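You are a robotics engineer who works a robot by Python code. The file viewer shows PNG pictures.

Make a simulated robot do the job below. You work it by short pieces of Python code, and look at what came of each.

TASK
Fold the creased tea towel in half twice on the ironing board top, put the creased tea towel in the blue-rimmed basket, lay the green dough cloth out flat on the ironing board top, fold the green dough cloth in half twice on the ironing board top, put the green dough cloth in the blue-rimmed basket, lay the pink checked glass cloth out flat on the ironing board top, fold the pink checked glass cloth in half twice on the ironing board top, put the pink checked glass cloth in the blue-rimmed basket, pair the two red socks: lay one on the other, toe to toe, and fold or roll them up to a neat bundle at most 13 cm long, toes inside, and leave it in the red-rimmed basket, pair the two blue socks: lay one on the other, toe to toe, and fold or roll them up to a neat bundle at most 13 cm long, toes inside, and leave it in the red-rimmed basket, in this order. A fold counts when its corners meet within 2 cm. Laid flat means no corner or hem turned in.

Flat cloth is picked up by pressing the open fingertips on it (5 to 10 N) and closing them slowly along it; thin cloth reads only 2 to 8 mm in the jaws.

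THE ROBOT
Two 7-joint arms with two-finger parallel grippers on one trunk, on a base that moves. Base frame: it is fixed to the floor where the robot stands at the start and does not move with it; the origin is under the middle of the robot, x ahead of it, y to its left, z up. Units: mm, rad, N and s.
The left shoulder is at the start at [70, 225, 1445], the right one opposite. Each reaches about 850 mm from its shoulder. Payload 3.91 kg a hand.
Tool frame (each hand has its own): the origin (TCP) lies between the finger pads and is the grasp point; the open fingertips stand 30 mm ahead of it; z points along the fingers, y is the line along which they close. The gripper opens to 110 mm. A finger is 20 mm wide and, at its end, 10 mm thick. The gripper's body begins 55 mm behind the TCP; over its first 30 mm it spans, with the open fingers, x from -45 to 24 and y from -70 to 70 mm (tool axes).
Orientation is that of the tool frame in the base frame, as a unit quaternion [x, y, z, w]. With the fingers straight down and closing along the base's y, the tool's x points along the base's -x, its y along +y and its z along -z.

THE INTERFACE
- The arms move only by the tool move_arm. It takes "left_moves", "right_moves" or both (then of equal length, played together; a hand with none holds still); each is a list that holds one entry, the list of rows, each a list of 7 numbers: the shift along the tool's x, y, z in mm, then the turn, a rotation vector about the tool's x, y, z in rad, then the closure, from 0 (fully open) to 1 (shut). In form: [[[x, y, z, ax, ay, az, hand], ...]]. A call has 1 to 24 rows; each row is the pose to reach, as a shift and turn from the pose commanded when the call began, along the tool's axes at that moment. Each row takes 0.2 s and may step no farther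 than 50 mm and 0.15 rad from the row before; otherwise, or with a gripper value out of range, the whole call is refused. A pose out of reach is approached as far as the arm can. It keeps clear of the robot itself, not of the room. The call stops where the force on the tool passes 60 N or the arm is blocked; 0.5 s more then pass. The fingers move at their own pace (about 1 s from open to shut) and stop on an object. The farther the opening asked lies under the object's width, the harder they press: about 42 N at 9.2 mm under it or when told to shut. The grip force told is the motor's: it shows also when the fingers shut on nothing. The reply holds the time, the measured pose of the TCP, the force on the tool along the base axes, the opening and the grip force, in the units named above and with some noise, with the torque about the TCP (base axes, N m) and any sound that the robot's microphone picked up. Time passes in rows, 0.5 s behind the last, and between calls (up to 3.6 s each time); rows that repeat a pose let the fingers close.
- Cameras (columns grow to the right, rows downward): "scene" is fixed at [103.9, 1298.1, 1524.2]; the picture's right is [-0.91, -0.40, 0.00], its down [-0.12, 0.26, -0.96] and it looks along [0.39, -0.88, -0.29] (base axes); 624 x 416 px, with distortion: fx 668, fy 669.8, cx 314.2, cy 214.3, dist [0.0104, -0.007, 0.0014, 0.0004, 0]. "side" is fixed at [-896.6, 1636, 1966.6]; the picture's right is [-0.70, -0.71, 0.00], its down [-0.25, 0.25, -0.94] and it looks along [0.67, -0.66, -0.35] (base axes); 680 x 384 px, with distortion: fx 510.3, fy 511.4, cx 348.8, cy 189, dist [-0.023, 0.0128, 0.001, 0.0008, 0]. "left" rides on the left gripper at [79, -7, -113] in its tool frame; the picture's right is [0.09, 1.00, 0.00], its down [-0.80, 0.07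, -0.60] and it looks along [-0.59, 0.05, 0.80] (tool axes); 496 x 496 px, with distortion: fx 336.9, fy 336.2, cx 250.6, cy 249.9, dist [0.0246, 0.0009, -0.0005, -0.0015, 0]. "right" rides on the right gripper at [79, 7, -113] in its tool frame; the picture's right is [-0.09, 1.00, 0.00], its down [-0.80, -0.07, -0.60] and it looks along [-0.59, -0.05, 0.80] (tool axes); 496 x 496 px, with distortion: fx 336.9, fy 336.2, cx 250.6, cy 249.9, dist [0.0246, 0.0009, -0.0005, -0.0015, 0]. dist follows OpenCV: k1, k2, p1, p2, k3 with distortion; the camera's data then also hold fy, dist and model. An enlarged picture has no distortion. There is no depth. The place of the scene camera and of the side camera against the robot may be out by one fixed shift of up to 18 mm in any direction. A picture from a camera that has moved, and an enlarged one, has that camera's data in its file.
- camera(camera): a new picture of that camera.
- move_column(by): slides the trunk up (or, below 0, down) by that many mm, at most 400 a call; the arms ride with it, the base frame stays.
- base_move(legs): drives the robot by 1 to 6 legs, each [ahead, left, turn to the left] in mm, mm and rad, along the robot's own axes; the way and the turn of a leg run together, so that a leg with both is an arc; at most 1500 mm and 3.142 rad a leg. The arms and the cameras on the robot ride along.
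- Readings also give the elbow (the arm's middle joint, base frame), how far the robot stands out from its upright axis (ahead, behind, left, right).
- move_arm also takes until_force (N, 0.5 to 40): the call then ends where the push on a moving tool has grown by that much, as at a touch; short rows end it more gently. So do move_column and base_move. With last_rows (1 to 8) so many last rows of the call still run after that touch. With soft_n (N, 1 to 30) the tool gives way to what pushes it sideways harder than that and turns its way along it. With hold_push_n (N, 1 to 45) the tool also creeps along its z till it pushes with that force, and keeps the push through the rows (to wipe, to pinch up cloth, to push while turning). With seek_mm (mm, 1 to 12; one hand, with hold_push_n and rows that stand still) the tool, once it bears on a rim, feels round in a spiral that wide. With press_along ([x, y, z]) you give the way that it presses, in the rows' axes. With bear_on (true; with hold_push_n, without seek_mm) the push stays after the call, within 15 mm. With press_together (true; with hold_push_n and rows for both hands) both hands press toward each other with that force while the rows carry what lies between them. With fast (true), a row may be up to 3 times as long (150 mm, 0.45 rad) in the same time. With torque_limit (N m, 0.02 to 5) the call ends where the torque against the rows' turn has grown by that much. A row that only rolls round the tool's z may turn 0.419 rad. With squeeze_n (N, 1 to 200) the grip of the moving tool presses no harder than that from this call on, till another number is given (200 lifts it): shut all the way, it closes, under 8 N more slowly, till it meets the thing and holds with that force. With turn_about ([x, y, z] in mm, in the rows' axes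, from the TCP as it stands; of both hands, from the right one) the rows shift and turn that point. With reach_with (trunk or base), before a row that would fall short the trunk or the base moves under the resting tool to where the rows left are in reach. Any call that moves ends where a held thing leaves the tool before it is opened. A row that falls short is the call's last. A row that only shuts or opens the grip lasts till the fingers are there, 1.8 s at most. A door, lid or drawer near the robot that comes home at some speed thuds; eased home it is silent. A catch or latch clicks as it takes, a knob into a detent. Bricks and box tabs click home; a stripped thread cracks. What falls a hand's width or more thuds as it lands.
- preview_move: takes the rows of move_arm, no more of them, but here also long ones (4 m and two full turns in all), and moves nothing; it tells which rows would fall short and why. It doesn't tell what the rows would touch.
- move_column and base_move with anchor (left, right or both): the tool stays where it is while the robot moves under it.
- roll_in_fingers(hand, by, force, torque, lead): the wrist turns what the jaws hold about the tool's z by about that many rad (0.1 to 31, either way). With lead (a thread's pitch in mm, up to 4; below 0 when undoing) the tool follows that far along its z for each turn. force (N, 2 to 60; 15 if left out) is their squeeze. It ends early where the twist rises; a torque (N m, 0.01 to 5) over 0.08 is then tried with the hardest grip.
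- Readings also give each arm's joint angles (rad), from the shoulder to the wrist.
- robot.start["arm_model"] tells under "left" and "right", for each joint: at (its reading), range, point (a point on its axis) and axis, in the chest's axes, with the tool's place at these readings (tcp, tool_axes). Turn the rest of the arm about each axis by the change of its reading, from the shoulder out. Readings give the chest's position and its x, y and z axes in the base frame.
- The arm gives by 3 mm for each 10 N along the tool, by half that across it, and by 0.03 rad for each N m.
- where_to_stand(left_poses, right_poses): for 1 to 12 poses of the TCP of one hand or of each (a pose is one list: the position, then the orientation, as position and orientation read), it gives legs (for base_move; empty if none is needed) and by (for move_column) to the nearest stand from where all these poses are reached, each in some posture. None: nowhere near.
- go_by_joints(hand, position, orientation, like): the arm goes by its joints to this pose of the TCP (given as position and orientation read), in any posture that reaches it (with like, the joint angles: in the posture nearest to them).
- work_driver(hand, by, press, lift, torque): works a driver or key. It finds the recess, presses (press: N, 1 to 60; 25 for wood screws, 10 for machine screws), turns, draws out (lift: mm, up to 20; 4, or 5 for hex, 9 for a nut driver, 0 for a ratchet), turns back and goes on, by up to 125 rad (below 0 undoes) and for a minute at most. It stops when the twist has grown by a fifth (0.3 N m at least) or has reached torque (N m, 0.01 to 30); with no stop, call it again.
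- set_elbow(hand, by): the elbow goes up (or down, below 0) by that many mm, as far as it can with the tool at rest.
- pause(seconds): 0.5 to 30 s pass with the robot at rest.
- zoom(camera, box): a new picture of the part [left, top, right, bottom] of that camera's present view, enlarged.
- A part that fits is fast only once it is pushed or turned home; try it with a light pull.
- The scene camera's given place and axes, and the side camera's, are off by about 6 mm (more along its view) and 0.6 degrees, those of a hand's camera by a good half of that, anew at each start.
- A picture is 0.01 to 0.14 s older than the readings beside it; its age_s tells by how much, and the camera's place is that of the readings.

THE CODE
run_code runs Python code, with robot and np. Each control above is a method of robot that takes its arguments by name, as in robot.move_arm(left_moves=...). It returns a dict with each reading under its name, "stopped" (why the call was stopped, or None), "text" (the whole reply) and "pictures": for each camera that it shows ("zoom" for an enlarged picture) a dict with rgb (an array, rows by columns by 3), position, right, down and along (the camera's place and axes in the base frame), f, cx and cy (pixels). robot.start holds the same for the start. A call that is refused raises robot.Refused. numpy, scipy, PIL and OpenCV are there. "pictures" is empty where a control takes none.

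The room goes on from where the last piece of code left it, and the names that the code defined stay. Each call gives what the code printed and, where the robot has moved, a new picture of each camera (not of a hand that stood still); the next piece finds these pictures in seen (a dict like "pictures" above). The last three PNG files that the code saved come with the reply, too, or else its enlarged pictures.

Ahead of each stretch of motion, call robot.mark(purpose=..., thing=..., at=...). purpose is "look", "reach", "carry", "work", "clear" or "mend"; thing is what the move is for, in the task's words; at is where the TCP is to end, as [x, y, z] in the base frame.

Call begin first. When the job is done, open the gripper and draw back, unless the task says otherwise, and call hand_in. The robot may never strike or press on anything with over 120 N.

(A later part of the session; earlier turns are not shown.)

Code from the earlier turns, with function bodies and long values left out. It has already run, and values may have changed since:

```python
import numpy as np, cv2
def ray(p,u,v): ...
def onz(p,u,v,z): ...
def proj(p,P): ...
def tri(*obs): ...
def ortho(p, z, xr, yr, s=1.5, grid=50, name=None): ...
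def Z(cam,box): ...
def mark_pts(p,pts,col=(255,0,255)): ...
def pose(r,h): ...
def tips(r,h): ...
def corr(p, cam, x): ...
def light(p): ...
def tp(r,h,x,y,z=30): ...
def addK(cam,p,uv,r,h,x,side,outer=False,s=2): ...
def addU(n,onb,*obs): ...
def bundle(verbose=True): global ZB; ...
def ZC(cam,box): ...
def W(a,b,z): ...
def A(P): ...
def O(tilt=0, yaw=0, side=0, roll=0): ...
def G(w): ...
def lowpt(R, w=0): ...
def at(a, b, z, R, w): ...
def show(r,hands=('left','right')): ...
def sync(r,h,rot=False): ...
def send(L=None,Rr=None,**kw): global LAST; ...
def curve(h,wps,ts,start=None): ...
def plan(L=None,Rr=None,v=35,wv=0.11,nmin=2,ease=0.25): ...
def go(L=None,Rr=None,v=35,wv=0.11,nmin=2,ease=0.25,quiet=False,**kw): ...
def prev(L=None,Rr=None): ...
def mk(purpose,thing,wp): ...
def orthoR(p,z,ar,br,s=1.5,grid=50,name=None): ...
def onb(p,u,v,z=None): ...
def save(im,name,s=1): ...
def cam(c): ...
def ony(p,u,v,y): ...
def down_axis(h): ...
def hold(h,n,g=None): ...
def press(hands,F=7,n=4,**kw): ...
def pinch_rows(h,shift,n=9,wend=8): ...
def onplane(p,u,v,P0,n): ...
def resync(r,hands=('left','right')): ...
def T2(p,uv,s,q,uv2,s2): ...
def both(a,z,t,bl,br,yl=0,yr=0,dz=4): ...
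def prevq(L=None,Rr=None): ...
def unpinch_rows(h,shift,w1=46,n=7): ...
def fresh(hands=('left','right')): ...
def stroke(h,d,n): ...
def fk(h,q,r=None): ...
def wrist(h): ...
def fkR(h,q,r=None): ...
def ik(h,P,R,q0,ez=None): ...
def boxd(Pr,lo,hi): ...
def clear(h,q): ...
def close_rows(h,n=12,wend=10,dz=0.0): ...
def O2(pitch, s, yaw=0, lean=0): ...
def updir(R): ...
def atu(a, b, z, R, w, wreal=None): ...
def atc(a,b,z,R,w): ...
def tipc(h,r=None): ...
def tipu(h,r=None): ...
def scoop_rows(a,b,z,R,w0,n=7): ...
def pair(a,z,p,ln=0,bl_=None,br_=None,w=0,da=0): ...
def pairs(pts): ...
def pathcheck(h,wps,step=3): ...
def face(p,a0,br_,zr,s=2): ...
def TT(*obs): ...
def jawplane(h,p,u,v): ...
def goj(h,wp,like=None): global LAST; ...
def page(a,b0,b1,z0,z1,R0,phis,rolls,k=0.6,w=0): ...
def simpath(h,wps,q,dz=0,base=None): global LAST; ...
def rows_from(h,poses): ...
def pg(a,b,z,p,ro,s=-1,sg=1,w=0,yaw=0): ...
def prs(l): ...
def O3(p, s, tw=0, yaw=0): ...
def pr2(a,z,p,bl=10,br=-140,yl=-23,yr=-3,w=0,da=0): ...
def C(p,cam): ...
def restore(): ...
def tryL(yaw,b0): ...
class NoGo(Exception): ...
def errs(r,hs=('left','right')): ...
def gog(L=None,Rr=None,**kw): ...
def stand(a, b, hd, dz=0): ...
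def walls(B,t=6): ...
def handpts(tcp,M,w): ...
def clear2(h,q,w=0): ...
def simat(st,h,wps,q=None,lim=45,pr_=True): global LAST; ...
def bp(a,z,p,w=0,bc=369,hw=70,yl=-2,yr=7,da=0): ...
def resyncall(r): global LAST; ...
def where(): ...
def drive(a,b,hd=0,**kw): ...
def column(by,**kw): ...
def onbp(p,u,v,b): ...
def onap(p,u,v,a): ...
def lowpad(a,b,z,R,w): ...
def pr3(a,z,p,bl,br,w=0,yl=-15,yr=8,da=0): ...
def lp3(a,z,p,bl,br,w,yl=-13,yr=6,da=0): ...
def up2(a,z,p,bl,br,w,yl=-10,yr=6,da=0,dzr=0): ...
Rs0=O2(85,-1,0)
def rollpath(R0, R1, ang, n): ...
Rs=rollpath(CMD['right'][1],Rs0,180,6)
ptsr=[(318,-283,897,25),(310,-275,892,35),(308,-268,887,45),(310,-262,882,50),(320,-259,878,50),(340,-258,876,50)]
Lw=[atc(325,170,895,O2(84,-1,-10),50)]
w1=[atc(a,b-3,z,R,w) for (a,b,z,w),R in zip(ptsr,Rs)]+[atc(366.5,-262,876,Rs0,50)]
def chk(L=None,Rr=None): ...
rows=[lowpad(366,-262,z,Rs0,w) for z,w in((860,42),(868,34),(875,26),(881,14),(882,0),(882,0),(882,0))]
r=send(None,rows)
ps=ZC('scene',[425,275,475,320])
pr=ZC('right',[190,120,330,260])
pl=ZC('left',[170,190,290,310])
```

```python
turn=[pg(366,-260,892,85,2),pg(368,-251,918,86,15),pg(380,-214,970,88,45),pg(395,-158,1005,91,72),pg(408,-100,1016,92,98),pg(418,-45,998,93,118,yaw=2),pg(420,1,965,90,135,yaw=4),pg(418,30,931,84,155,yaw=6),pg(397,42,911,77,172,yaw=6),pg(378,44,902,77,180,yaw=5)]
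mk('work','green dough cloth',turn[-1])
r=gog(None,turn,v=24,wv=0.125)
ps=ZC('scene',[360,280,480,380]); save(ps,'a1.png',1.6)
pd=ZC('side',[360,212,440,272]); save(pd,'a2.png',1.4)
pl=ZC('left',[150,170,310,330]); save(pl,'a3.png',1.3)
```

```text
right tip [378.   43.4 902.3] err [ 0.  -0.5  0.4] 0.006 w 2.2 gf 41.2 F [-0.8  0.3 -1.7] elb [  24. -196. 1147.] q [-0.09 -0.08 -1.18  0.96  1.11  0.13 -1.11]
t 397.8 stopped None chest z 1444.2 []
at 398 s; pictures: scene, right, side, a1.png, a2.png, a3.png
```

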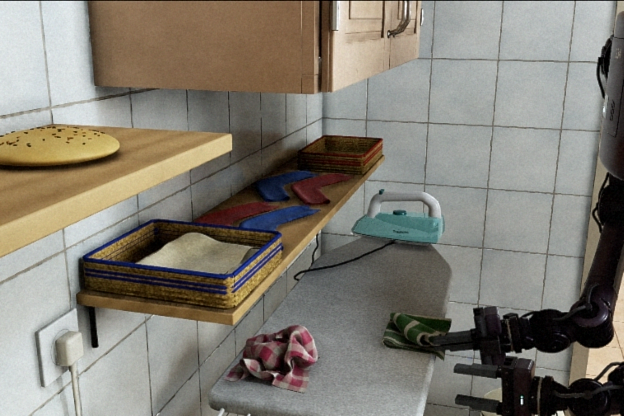

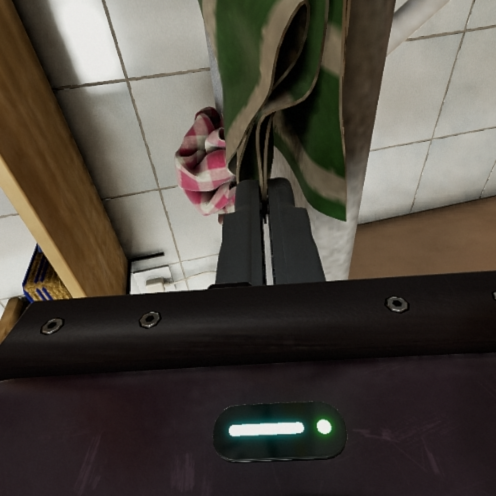

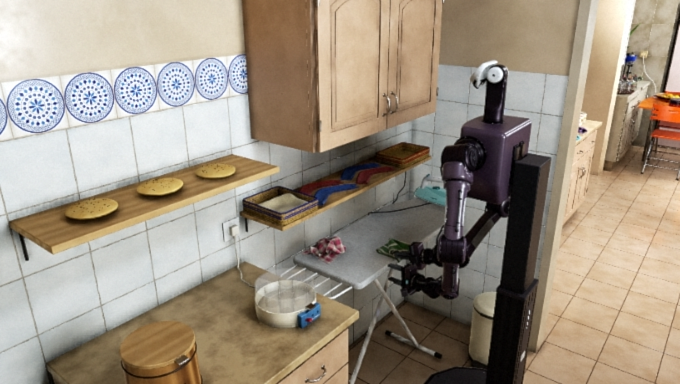

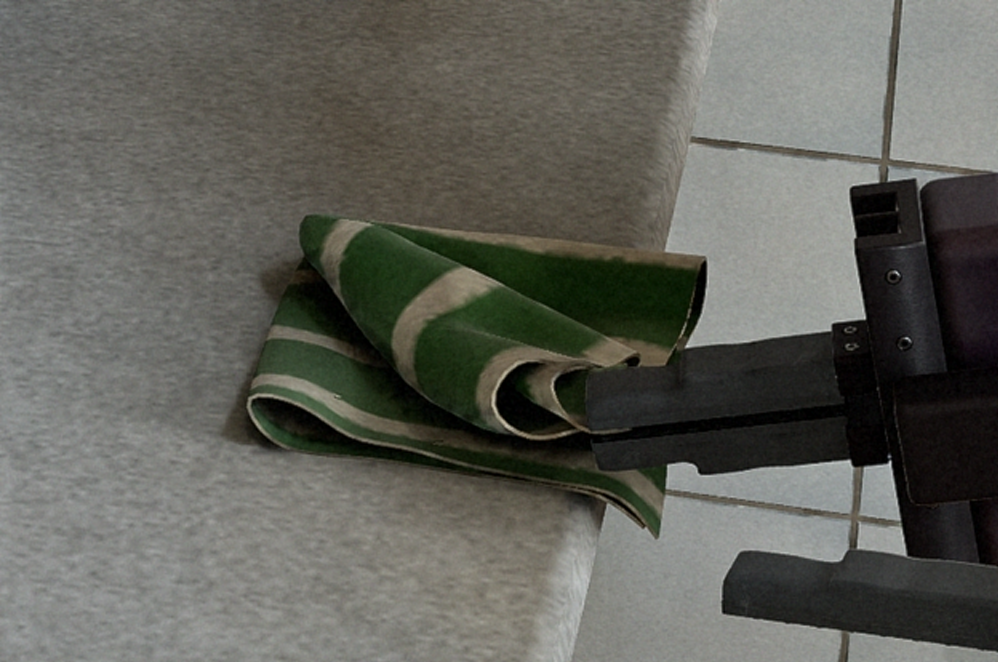

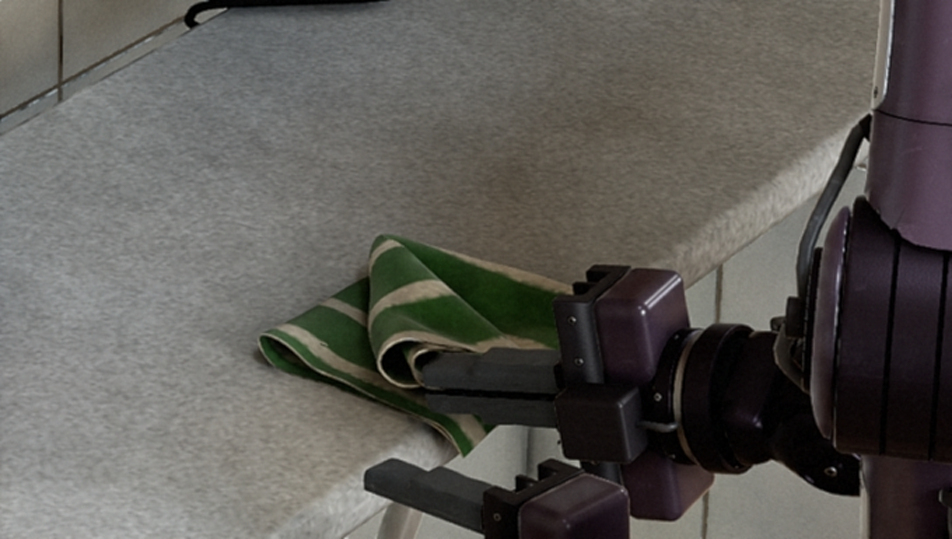

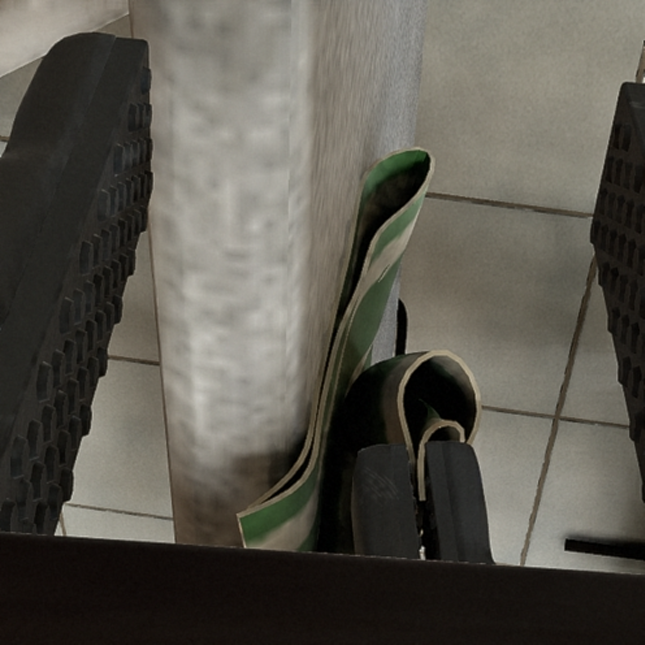

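```python
print(TT((ps,658/1.6,538/1.6),(pl,237/1.3,514/1.3)),TT((ps,645/1.6,528/1.6),(pl,248/1.3,508/1.3)))
print('M2',TT((ps,638/1.6,358/1.6),(pd,500/1.4,337/1.4)))
fresh(['right'])
R1=O2(80,1,4)
r=gog(None,[atc(368,44,897,R1,0)],v=8,quiet=True)
rows=[lowpad(368,44,896.5,R1,8),lowpad(368,44,896.5,R1,14),lowpad(368,44,896.5,R1,14),lowpad(364,49,896.5,R1,14),lowpad(357,57,896,R1,14),lowpad(346,62,895,R1,14),lowpad(330,58,894,R1,14)]
mk('clear','green dough cloth',rows[-1])
r=send(None,rows); show(r,['right'])
ps=ZC('scene',[375,295,465,370]); save(ps,'a1.png',1.6)
pd=ZC('side',[370,225,430,272]); save(pd,'a2.png',1.4)
pl=ZC('left',[170,200,280,310]); save(pl,'a3.png',1.5)
```

```text
(array([354.9,  52.1, 871.4]), [0.0, 0.0]) (array([359. ,  48.9, 872.6]), [0.2, 0.2])
M2 (array([368.4,  -3.5, 905.7]), [3.5, 3.5])
Traceback (most recent call last):
  File "code167", line 5, in <module>
    r=gog(None,[atc(368,44,897,R1,0)],v=8,quiet=True)
  File "code113", line 7, in gog
    chk(L,Rr); r=go(L,Rr,**kw); hs=[h for h,w in(('left',L),('right',Rr)) if w]
    ~~~^^^^^^
  File "code164", line 5, in chk
    if ok!='ok': raise NoGo(ok)
                 ^^^^^^^^^^^^^^
NoGo: right hand row 1 (row 1: the arm would meet the robot's body; short by 5.0 mm and 0.017 rad; the last pose is in reach with the trunk moved by -50.0 m
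at 398 s; pictures: scene, side
```

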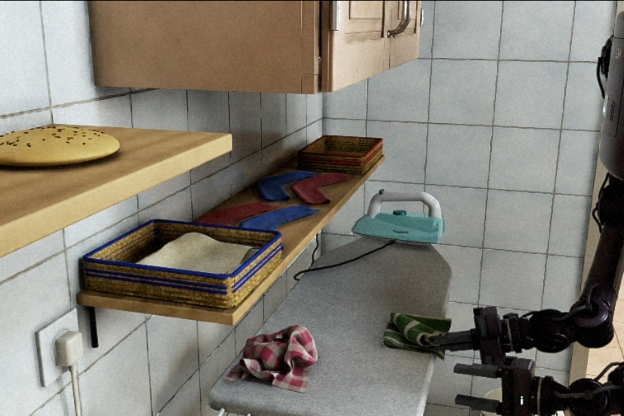

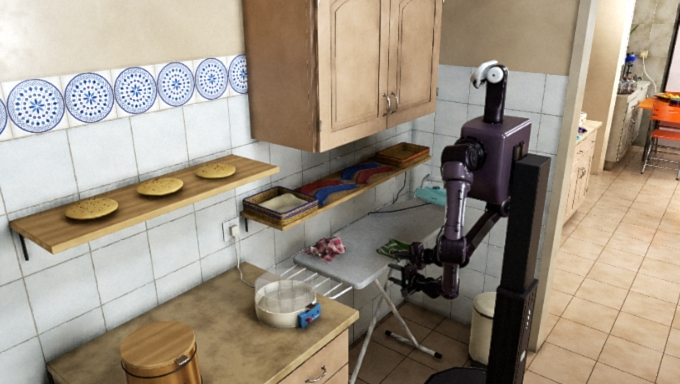

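```python
for p_,y_ in((72,6),(70,10),(66,10)):
    R1=O2(p_,1,y_)
    rows=[atc(368,44,897,R1,0),lowpad(368,44,896.5,R1,14),lowpad(358,46,897,R1,14),lowpad(346,46,898,R1,14),lowpad(330,40,898,R1,14)]
    print(p_,y_,prevq(None,rows))
```

```text
72 6 ok
70 10 ok
66 10 ok
at 398 s; pictures: scene, side
```

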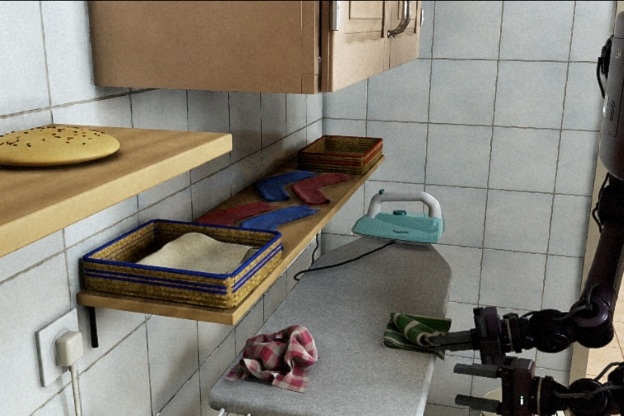

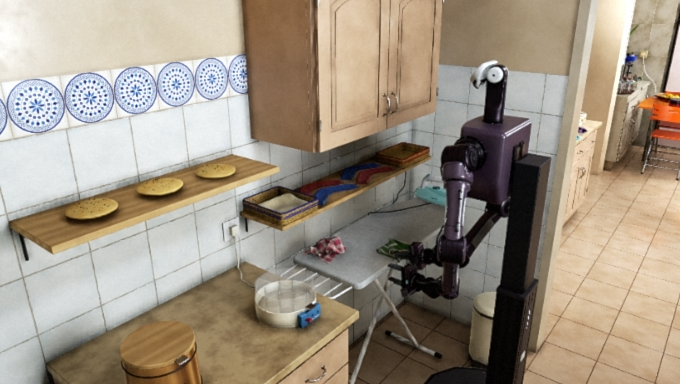

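```python
R1=O2(71,1,8)
r=gog(None,[atc(368,45,897,R1,0)],v=8,quiet=True)
rows=[lowpad(368,45,896.5,R1,8),lowpad(368,45,896.5,R1,14),lowpad(368,45,896.5,R1,14),lowpad(363,46,896.5,R1,14),lowpad(355,47,897,R1,14),lowpad(345,46,898,R1,14),lowpad(330,40,898,R1,14),lowpad(318,20,898,R1,14)]
mk('clear','green dough cloth',rows[-1])
chk(None,rows); r=send(None,rows); show(r,['right'])
ps=ZC('scene',[375,295,465,370]); save(ps,'a1.png',1.6)
pd=ZC('side',[370,225,430,272]); save(pd,'a2.png',1.4)
pl=ZC('left',[170,200,280,310]); save(pl,'a3.png',1.5)
```

```text
right tip [320.1  20.6 905.2] err [-0.1  0.3  0.6] 0.002 w 14.3 gf 0.1 F [-0.6 -0.  -2.3] elb [ -11. -258. 1149.] q [-0.2   0.13 -1.25  1.28  1.09  0.02 -1.21]
t 402.1 stopped None chest z 1444.2 []
at 402 s; pictures: scene, right, side, a1.png, a2.png, a3.png
```

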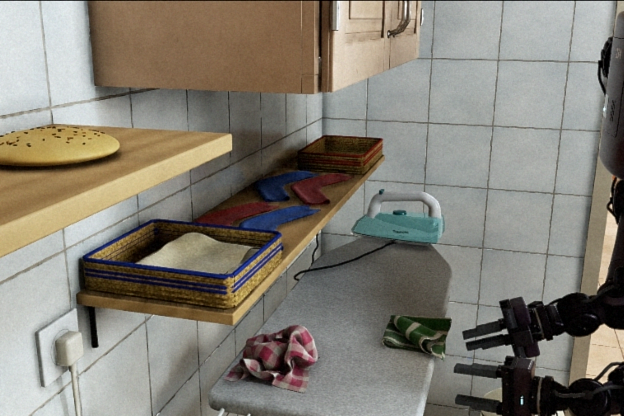

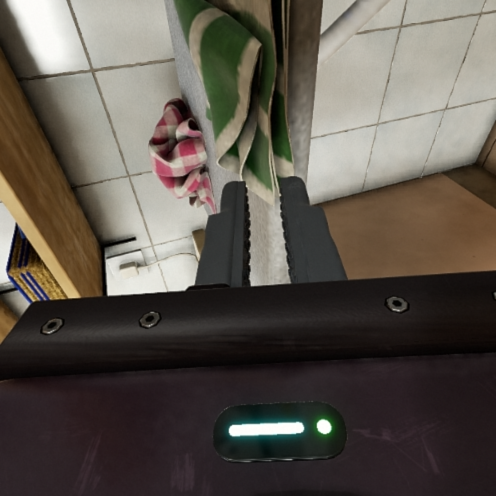

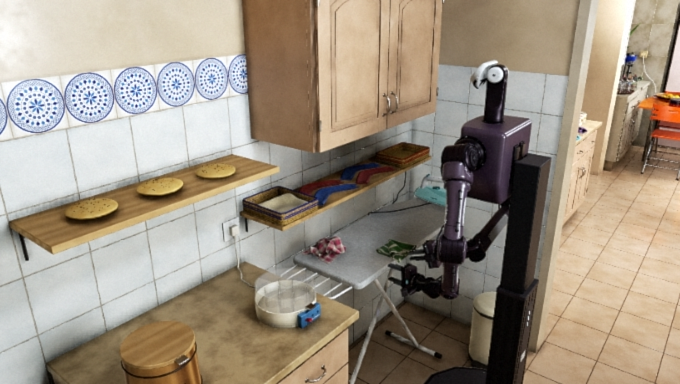

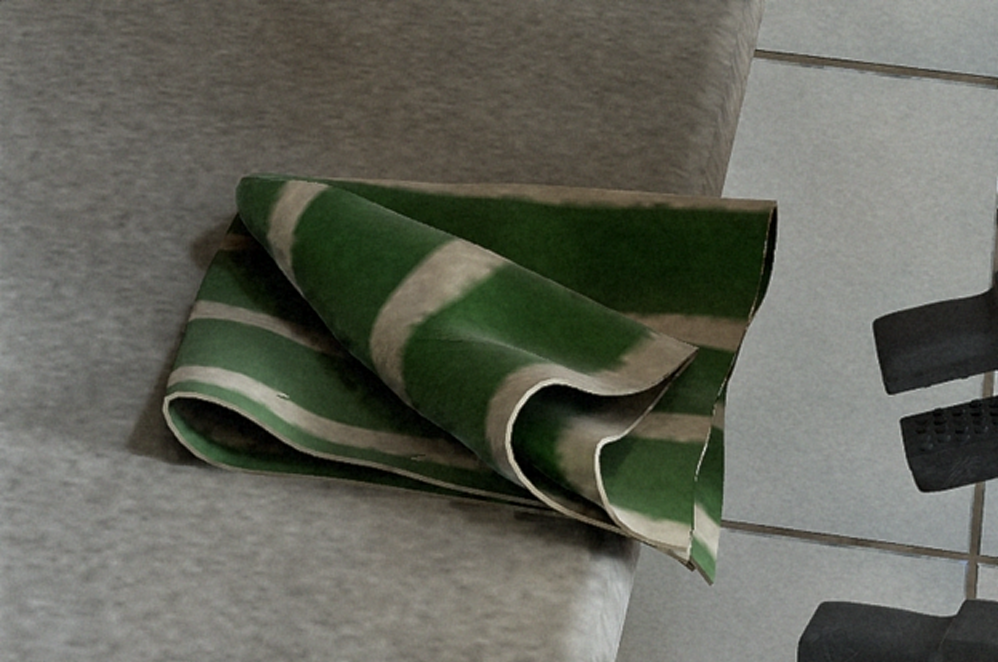

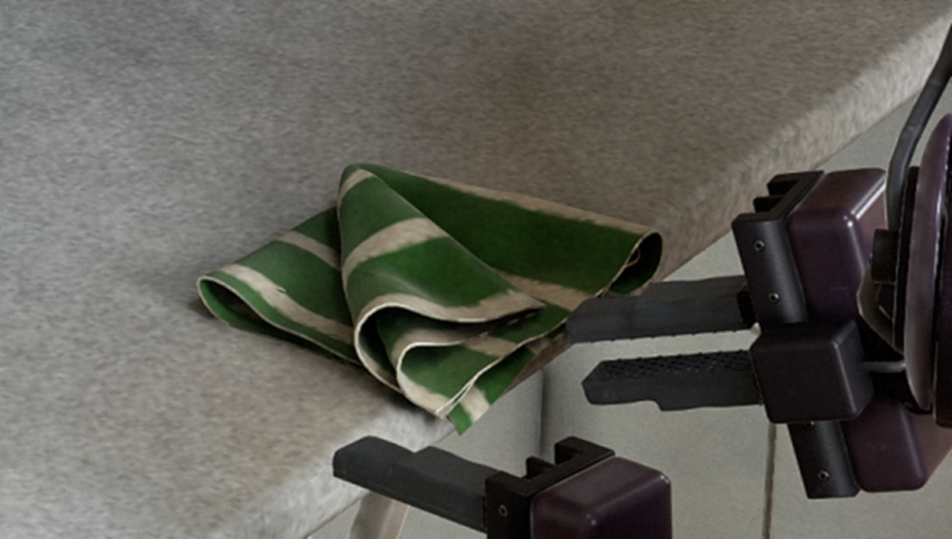

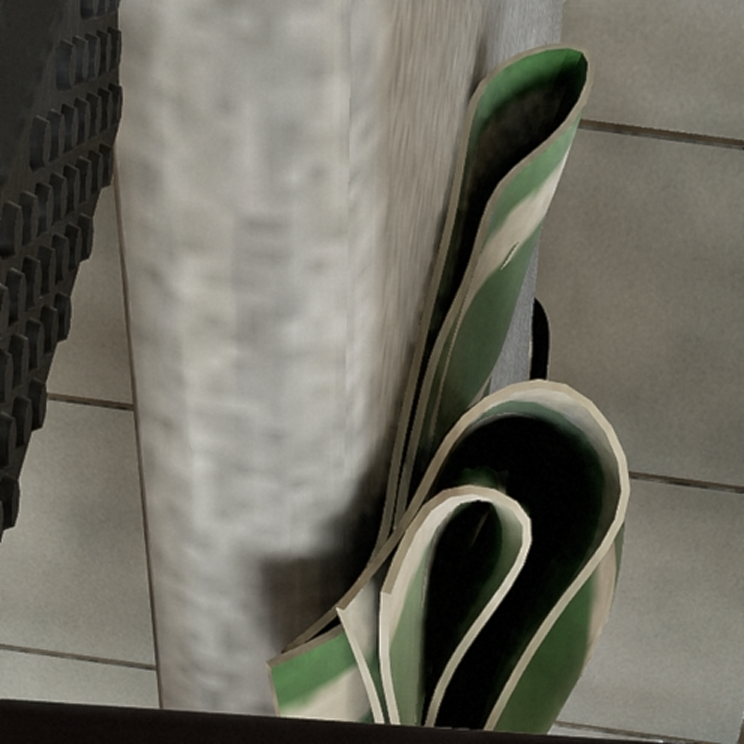

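```python
print('3rd',TT((ps,688/1.6,562/1.6),(pl,338/1.5,608/1.5),(pd,441/1.4,419/1.4)))
print('top',TT((ps,691/1.6,549/1.6),(pl,385/1.5,595/1.5)))
print('2nd',TT((ps,711/1.6,586/1.6),(pl,268/1.5,662/1.5),(pd,460/1.4,435/1.4)))
print('M2',TT((ps,697/1.6,349/1.6),(pd,546/1.4,306/1.4)))
print('fold top',TT((ps,776/1.6,202/1.6),(pd,657/1.4,233/1.4)))
print('fold neck',TT((ps,750/1.6,322/1.6),(pd,603/1.4,292/1.4)))
print('inner roll',TT((ps,600/1.6,445/1.6),(pl,515/1.5,505/1.5)))
```

```text
3rd (array([359.7,  56.6, 879. ]), [0.4, 0.4, 0.6])
top (array([359.1,  61.7, 884.6]), [0.0, 0.0])
2nd (array([354.5,  51.4, 871.5]), [0.8, 0.6, 0.9])
M2 (array([366.7, -32.2, 887.4]), [0.1, 0.1])
fold top (array([354. , -95.1, 898.1]), [0.4, 0.4])
fold neck (array([356.6, -58.5, 884.6]), [1.2, 1.2])
inner roll (array([382.5,  49.6, 898.7]), [2.2, 2.2])
at 402 s; pictures: none, as the robot has not moved
```

```python
fresh()
RL2=O2(85,-1,-12); RR2=O2(85,1,6)
L=[atc(326,120,888,O2(84,-1,-11),54),atc(330,58,880,RL2,56),atc(350,44,879,RL2,56),lowpad(365,43,851,RL2,56)]
Rr=[atc(318,-35,895,O2(78,1,7),40),atc(325,-85,886,RR2,56),atc(348,-91,884,RR2,56),lowpad(365.5,-91,857,RR2,56)]
mk('reach','green dough cloth',L[-1])
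r=gog(L,Rr,v=24)
pr=ZC('right',[170,100,370,300]); save(pr,'a2.png',1.3)
pl=ZC('left',[140,100,340,300]); save(pl,'a3.png',1.3)
```

```text
left tip [366.6  42.  879. ] err [-0.8 -0.4 -0. ] 0.007 w 55.9 gf 0.1 F [0.  1.7 2.1] elb [  11.  252. 1147.] q [-0.12  0.19 -1.14  0.98  1.05  0.4  -0.91]
right tip [367.4 -91.5 884.8] err [-0.5 -0.7 -0.2] 0.006 w 56.5 gf 0.1 F [-0.3 -0.7 -1.4] elb [   8. -276. 1148.] q [-0.14  0.18 -1.11  1.    1.14  0.35 -0.88]
t 404.2 stopped None chest z 1444.1 []
at 404 s; pictures: scene, right, left, side, a2.png, a3.png
```

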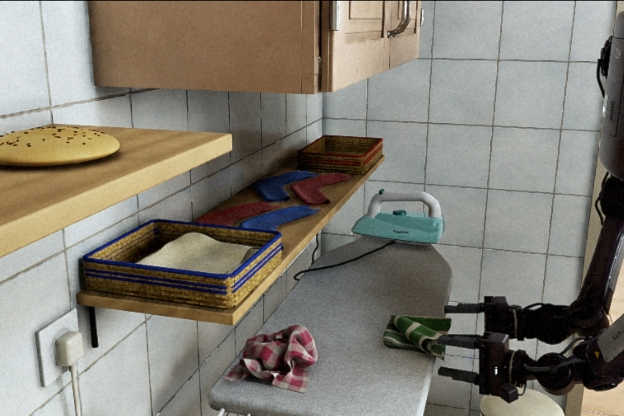

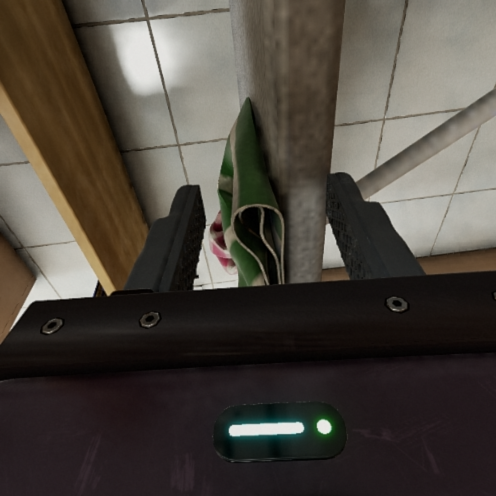

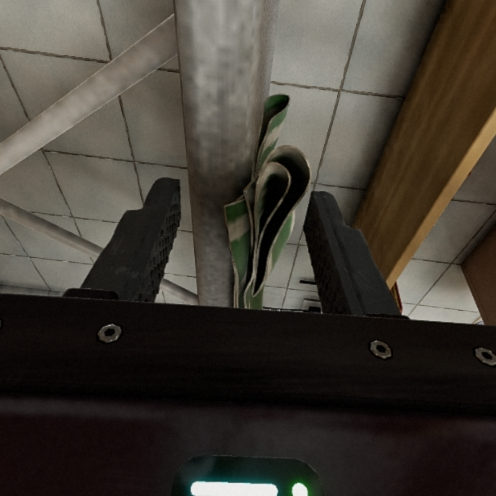

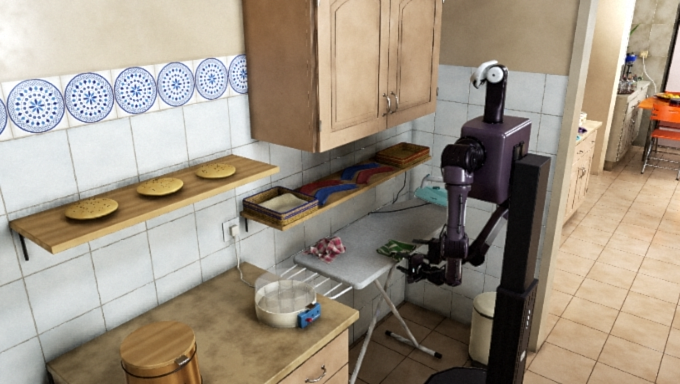

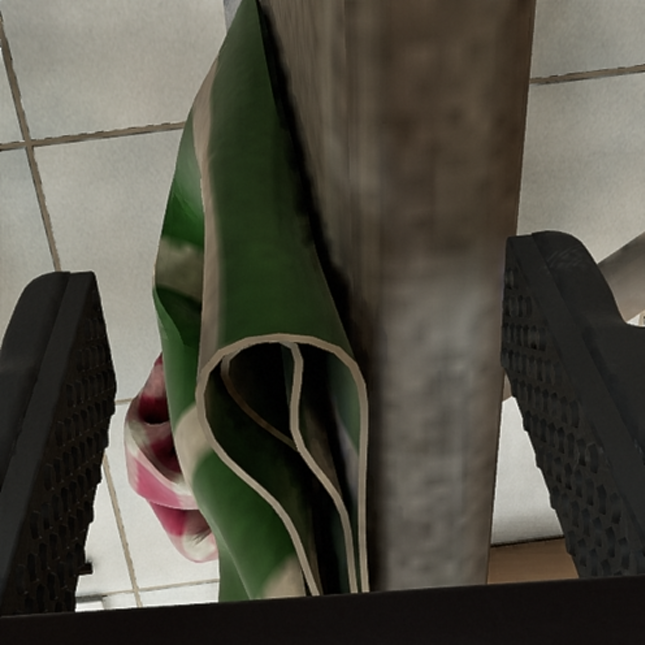

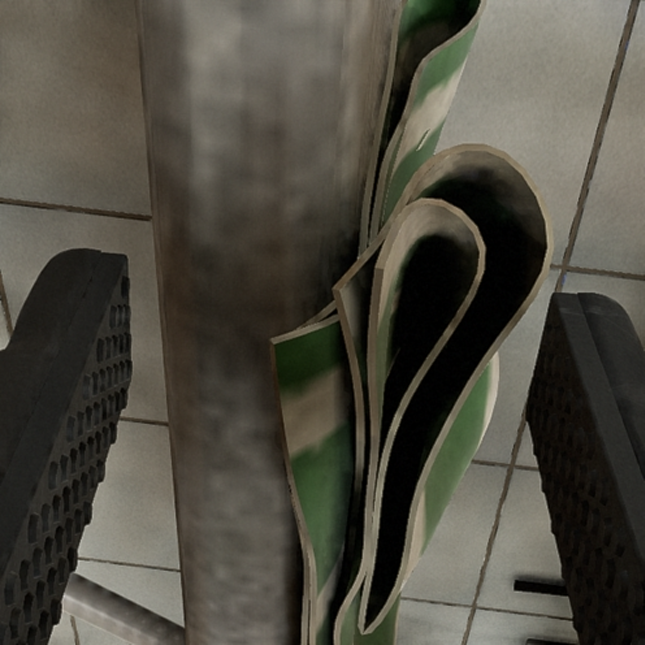

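```python
fresh()
L=[lowpad(a,b,z,RL2,w) for a,b,z,w in((365,43,861,50),(365,43,872,42),(364,44,883,34),(364,44,894,28),(368,44,895,28),(371,44,895,22),(371,44,895,10),(371,44,895,0),(371,44,895,0),(371,44,895,0))]
Rr=[lowpad(a,b,z,RR2,w) for a,b,z,w in((365.5,-91,865,50),(365.5,-91,874,42),(365.5,-91,884,36),(366,-91,894,32),(371,-91,895,32),(376,-91,895,24),(376,-91,895,10),(376,-91,895,0),(376,-91,895,0),(376,-91,895,0))]
chk(L,Rr); r=send(L,Rr); show(r)
ps=ZC('scene',[375,295,465,370]); save(ps,'a1.png',1.6)
pr=ZC('right',[200,130,330,260]); save(pr,'a2.png',1.3)
pl=ZC('left',[180,130,310,260]); save(pl,'a3.png',1.3)
```

```text
left tip [371.3  43.8 895.2] err [0.3 0.  0.2] 0.01 w 3.5 gf 10.4 F [0.7 0.5 1.3] elb [  11.  269. 1151.] q [-0.12  0.25 -1.16  1.09  1.04  0.35 -0.95]
right tip [376.6 -91.1 894.8] err [ 0.6 -0.  -0.3] 0.006 w 4.0 gf 16.0 F [-0.1 -1.5  0.4] elb [  15. -285. 1149.] q [-0.12  0.22 -1.14  1.05  1.14  0.3  -0.89]
t 406.7 stopped None chest z 1444.4 []
at 407 s; pictures: scene, right, left, side, a1.png, a2.png, a3.png
```

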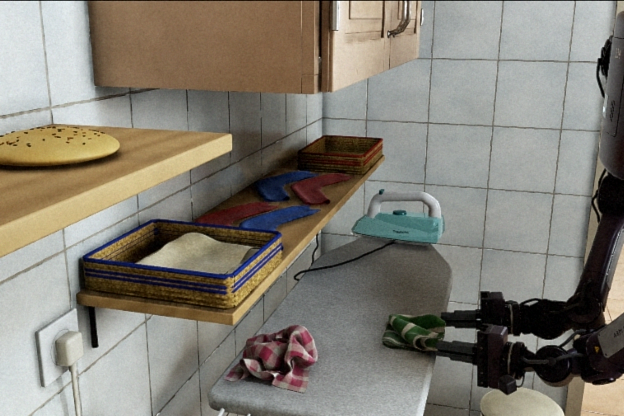

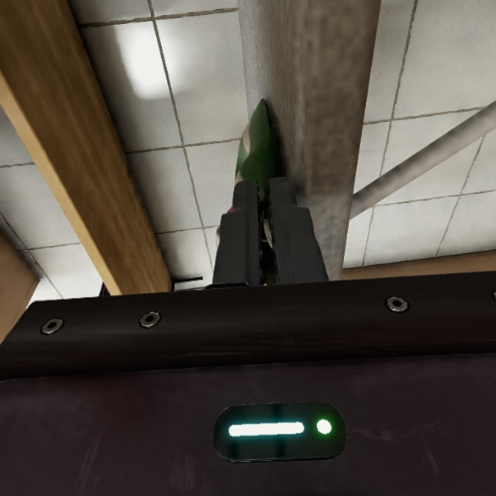

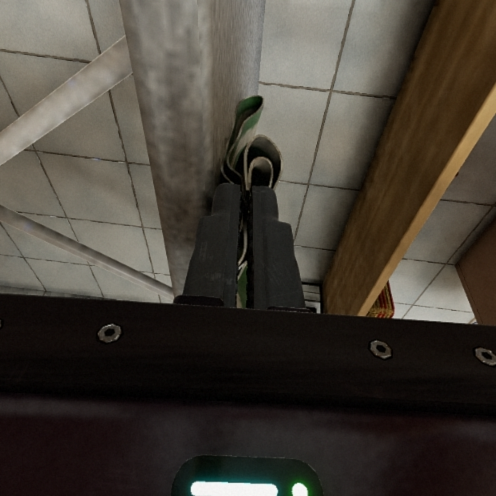

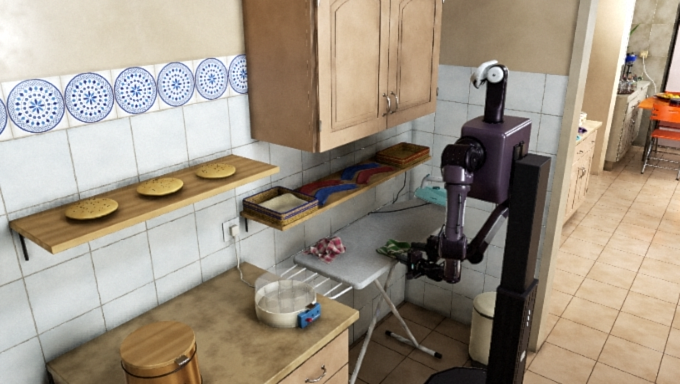

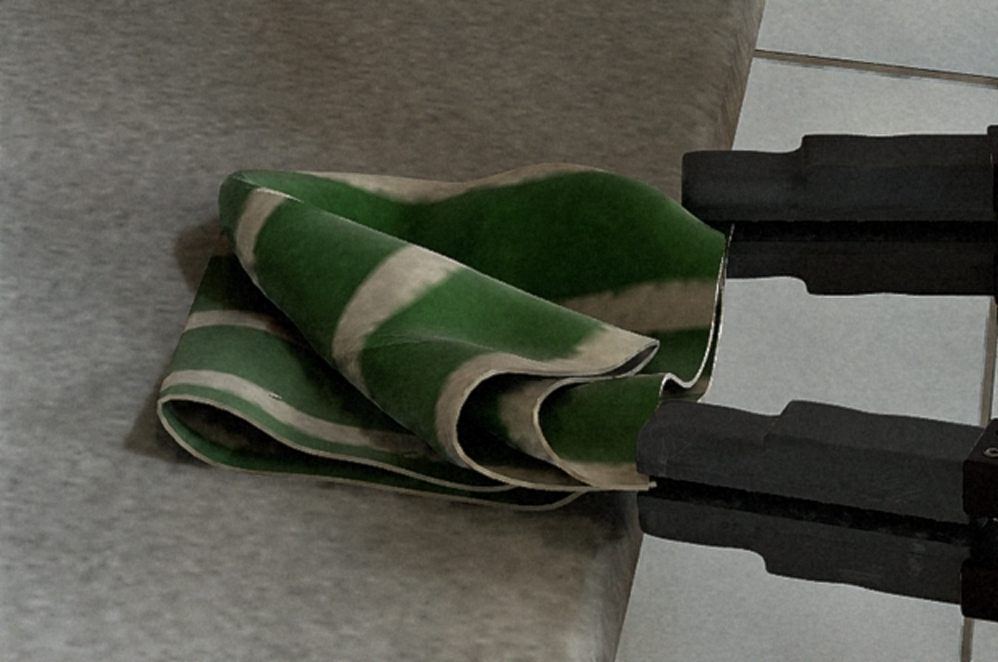

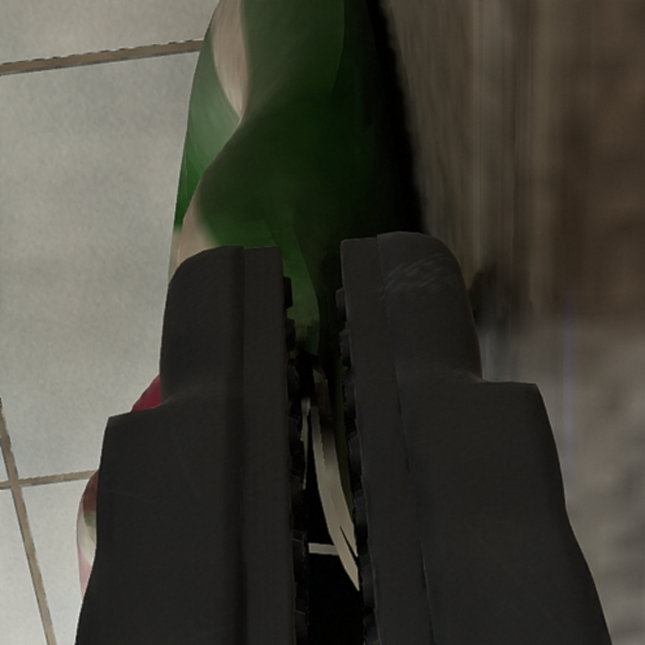

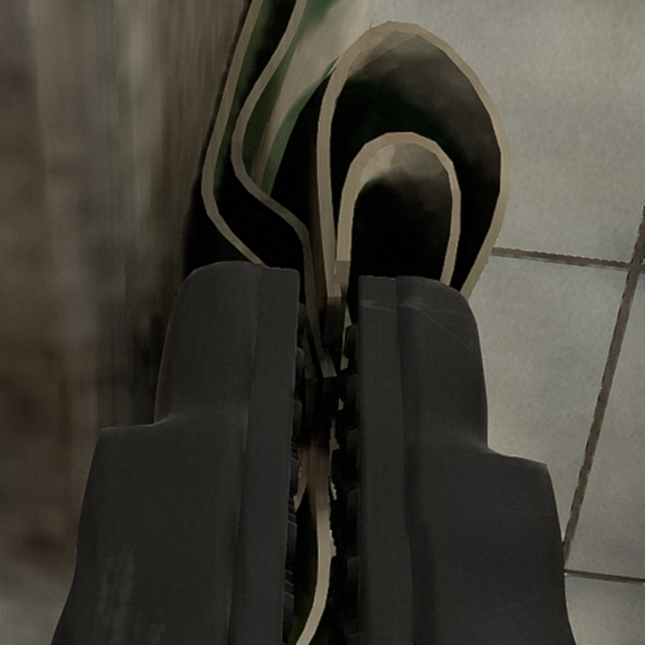

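```python
ps=ZC('scene',[425,332,453,356]); save(ps,'a1.png',1.6)
pd=ZC('side',[388,245,410,262]); save(pd,'a2.png',1.4)
```

```text
at 407 s; pictures: a1.png, a2.png
```

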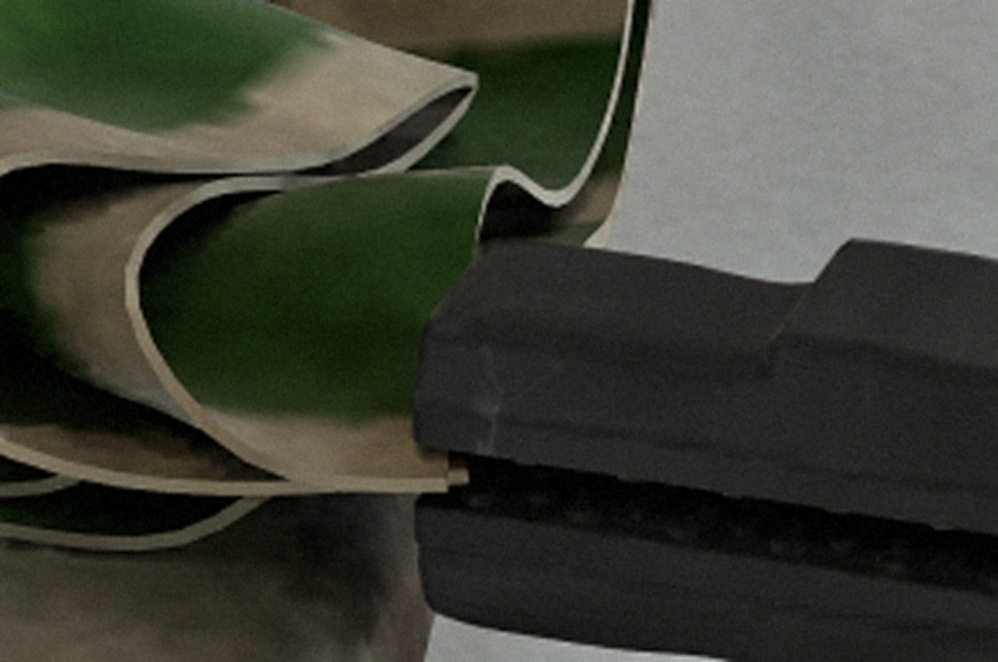

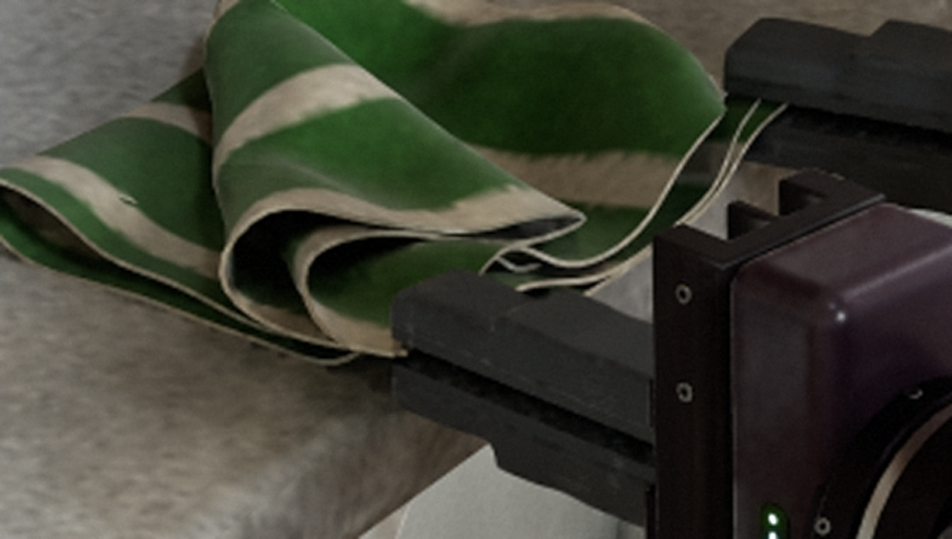

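```python
L=[lowpad(362,44,890,RL2,0),lowpad(353,44,883,RL2,0)]
Rr=[lowpad(368,-92,891,RR2,0),lowpad(360,-93,884,RR2,0)]
r=gog(L,Rr,v=8)
rows=[lowpad(a,b,z,RL2,w) for a,b,z,w in((353,44,882,14),(353,43,878,30),(353,40,872,40),(359,41,869,42),(365,43,869,42),(365,46,876,36),(365,47,881,30))]
r=send(rows); show(r,['left'])
ps=ZC('scene',[420,328,462,364]); save(ps,'a1.png',1.6)
pl=ZC('left',[170,120,320,270]); save(pl,'a3.png',1.3)
```

```text
left tip [353.5  43.4 883.4] err [ 0.6 -0.4  0.3] 0.01 w 3.5 gf 10.8 F [-1.5  0.1  3.4] elb [   3.  258. 1150.] q [-0.14  0.22 -1.15  1.03  1.06  0.4  -0.92]
right tip [360.9 -92.6 883.9] err [ 0.9  0.4 -0.2] 0.006 w 4.0 gf 16.0 F [ 0.7 -1.9 -1.1] elb [   8. -276. 1148.] q [-0.14  0.19 -1.13  0.99  1.17  0.34 -0.86]
t 408.0 stopped None chest z 1444.4 []
left tip [366.6  46.5 895.6] err [ 0.4 -0.1 -0.3] 0.008 w 30.4 gf 0.1 F [-1.5 -0.6  0.1] elb [   7.  273. 1152.] q [-0.13  0.26 -1.16  1.11  1.04  0.35 -0.95]
t 409.6 stopped None chest z 1444.4 []
at 410 s; pictures: scene, right, left, side, a1.png, a3.png
```

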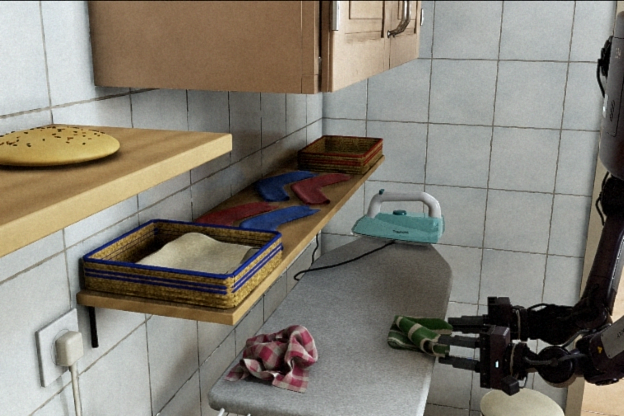

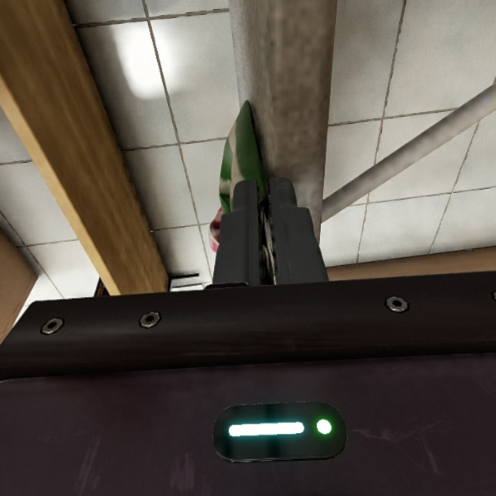

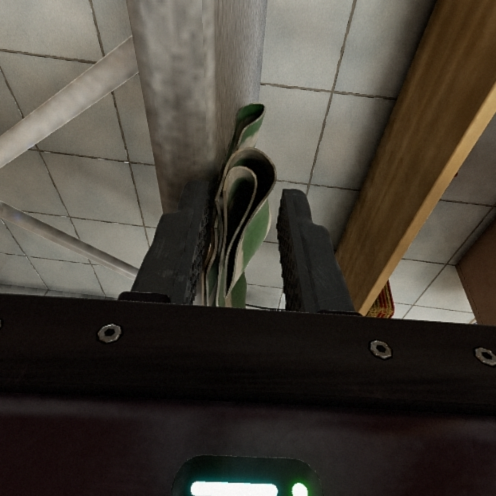

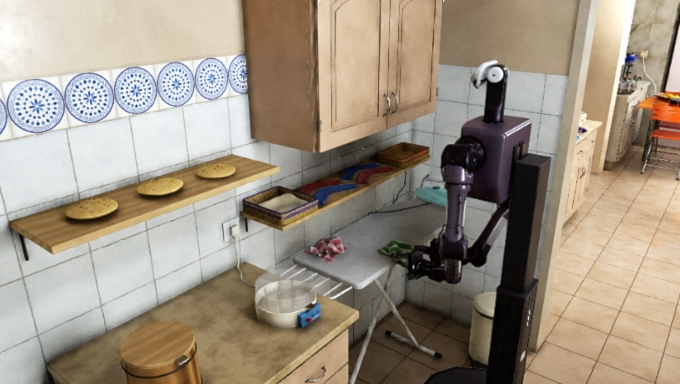

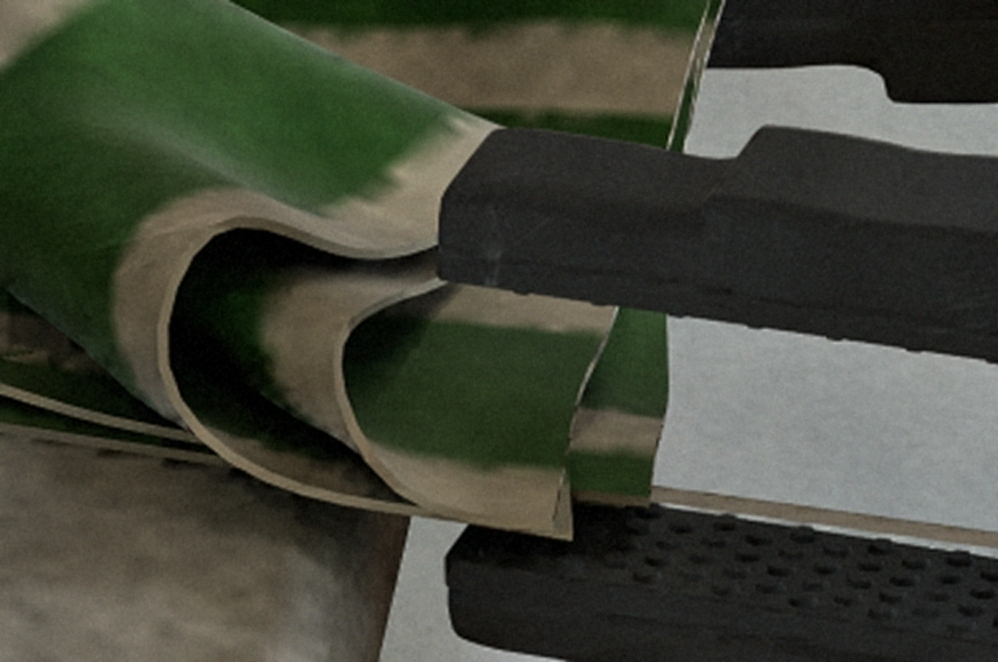

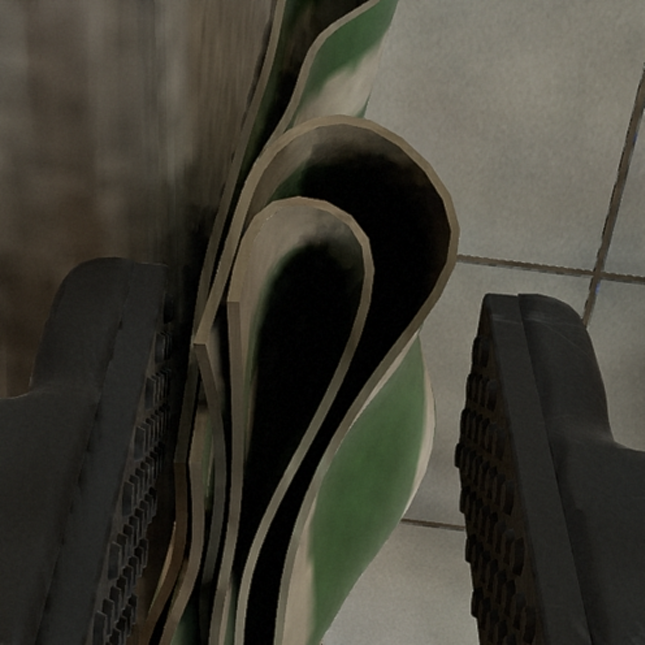

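```python
pd=ZC('side',[388,245,410,262]); save(pd,'a2.png',1.4)
X=[TT((ps,553/1.6,531/1.6),(pl,233/1.3,303/1.3)),TT((ps,573/1.6,540/1.6),(pl,199/1.3,345/1.3)),TT((ps,650/1.6,503/1.6),(pl,180/1.3,462/1.3)),TT((ps,650/1.6,503/1.6),(pl,195/1.3,440/1.3))]
for x in X: print(x)
a3=ZC('left',[195,190,255,260]); save(a3,'a3.png',1.5)
```

```text
(array([354.5,  64.4, 888.4]), [1.0, 1.0])
(array([352.7,  60.4, 885.6]), [0.9, 0.9])
(array([345.6,  51.3, 885.6]), [0.2, 0.2])
(array([345.4,  54.6, 887.1]), [0.1, 0.1])
at 410 s; pictures: a2.png, a3.png
```

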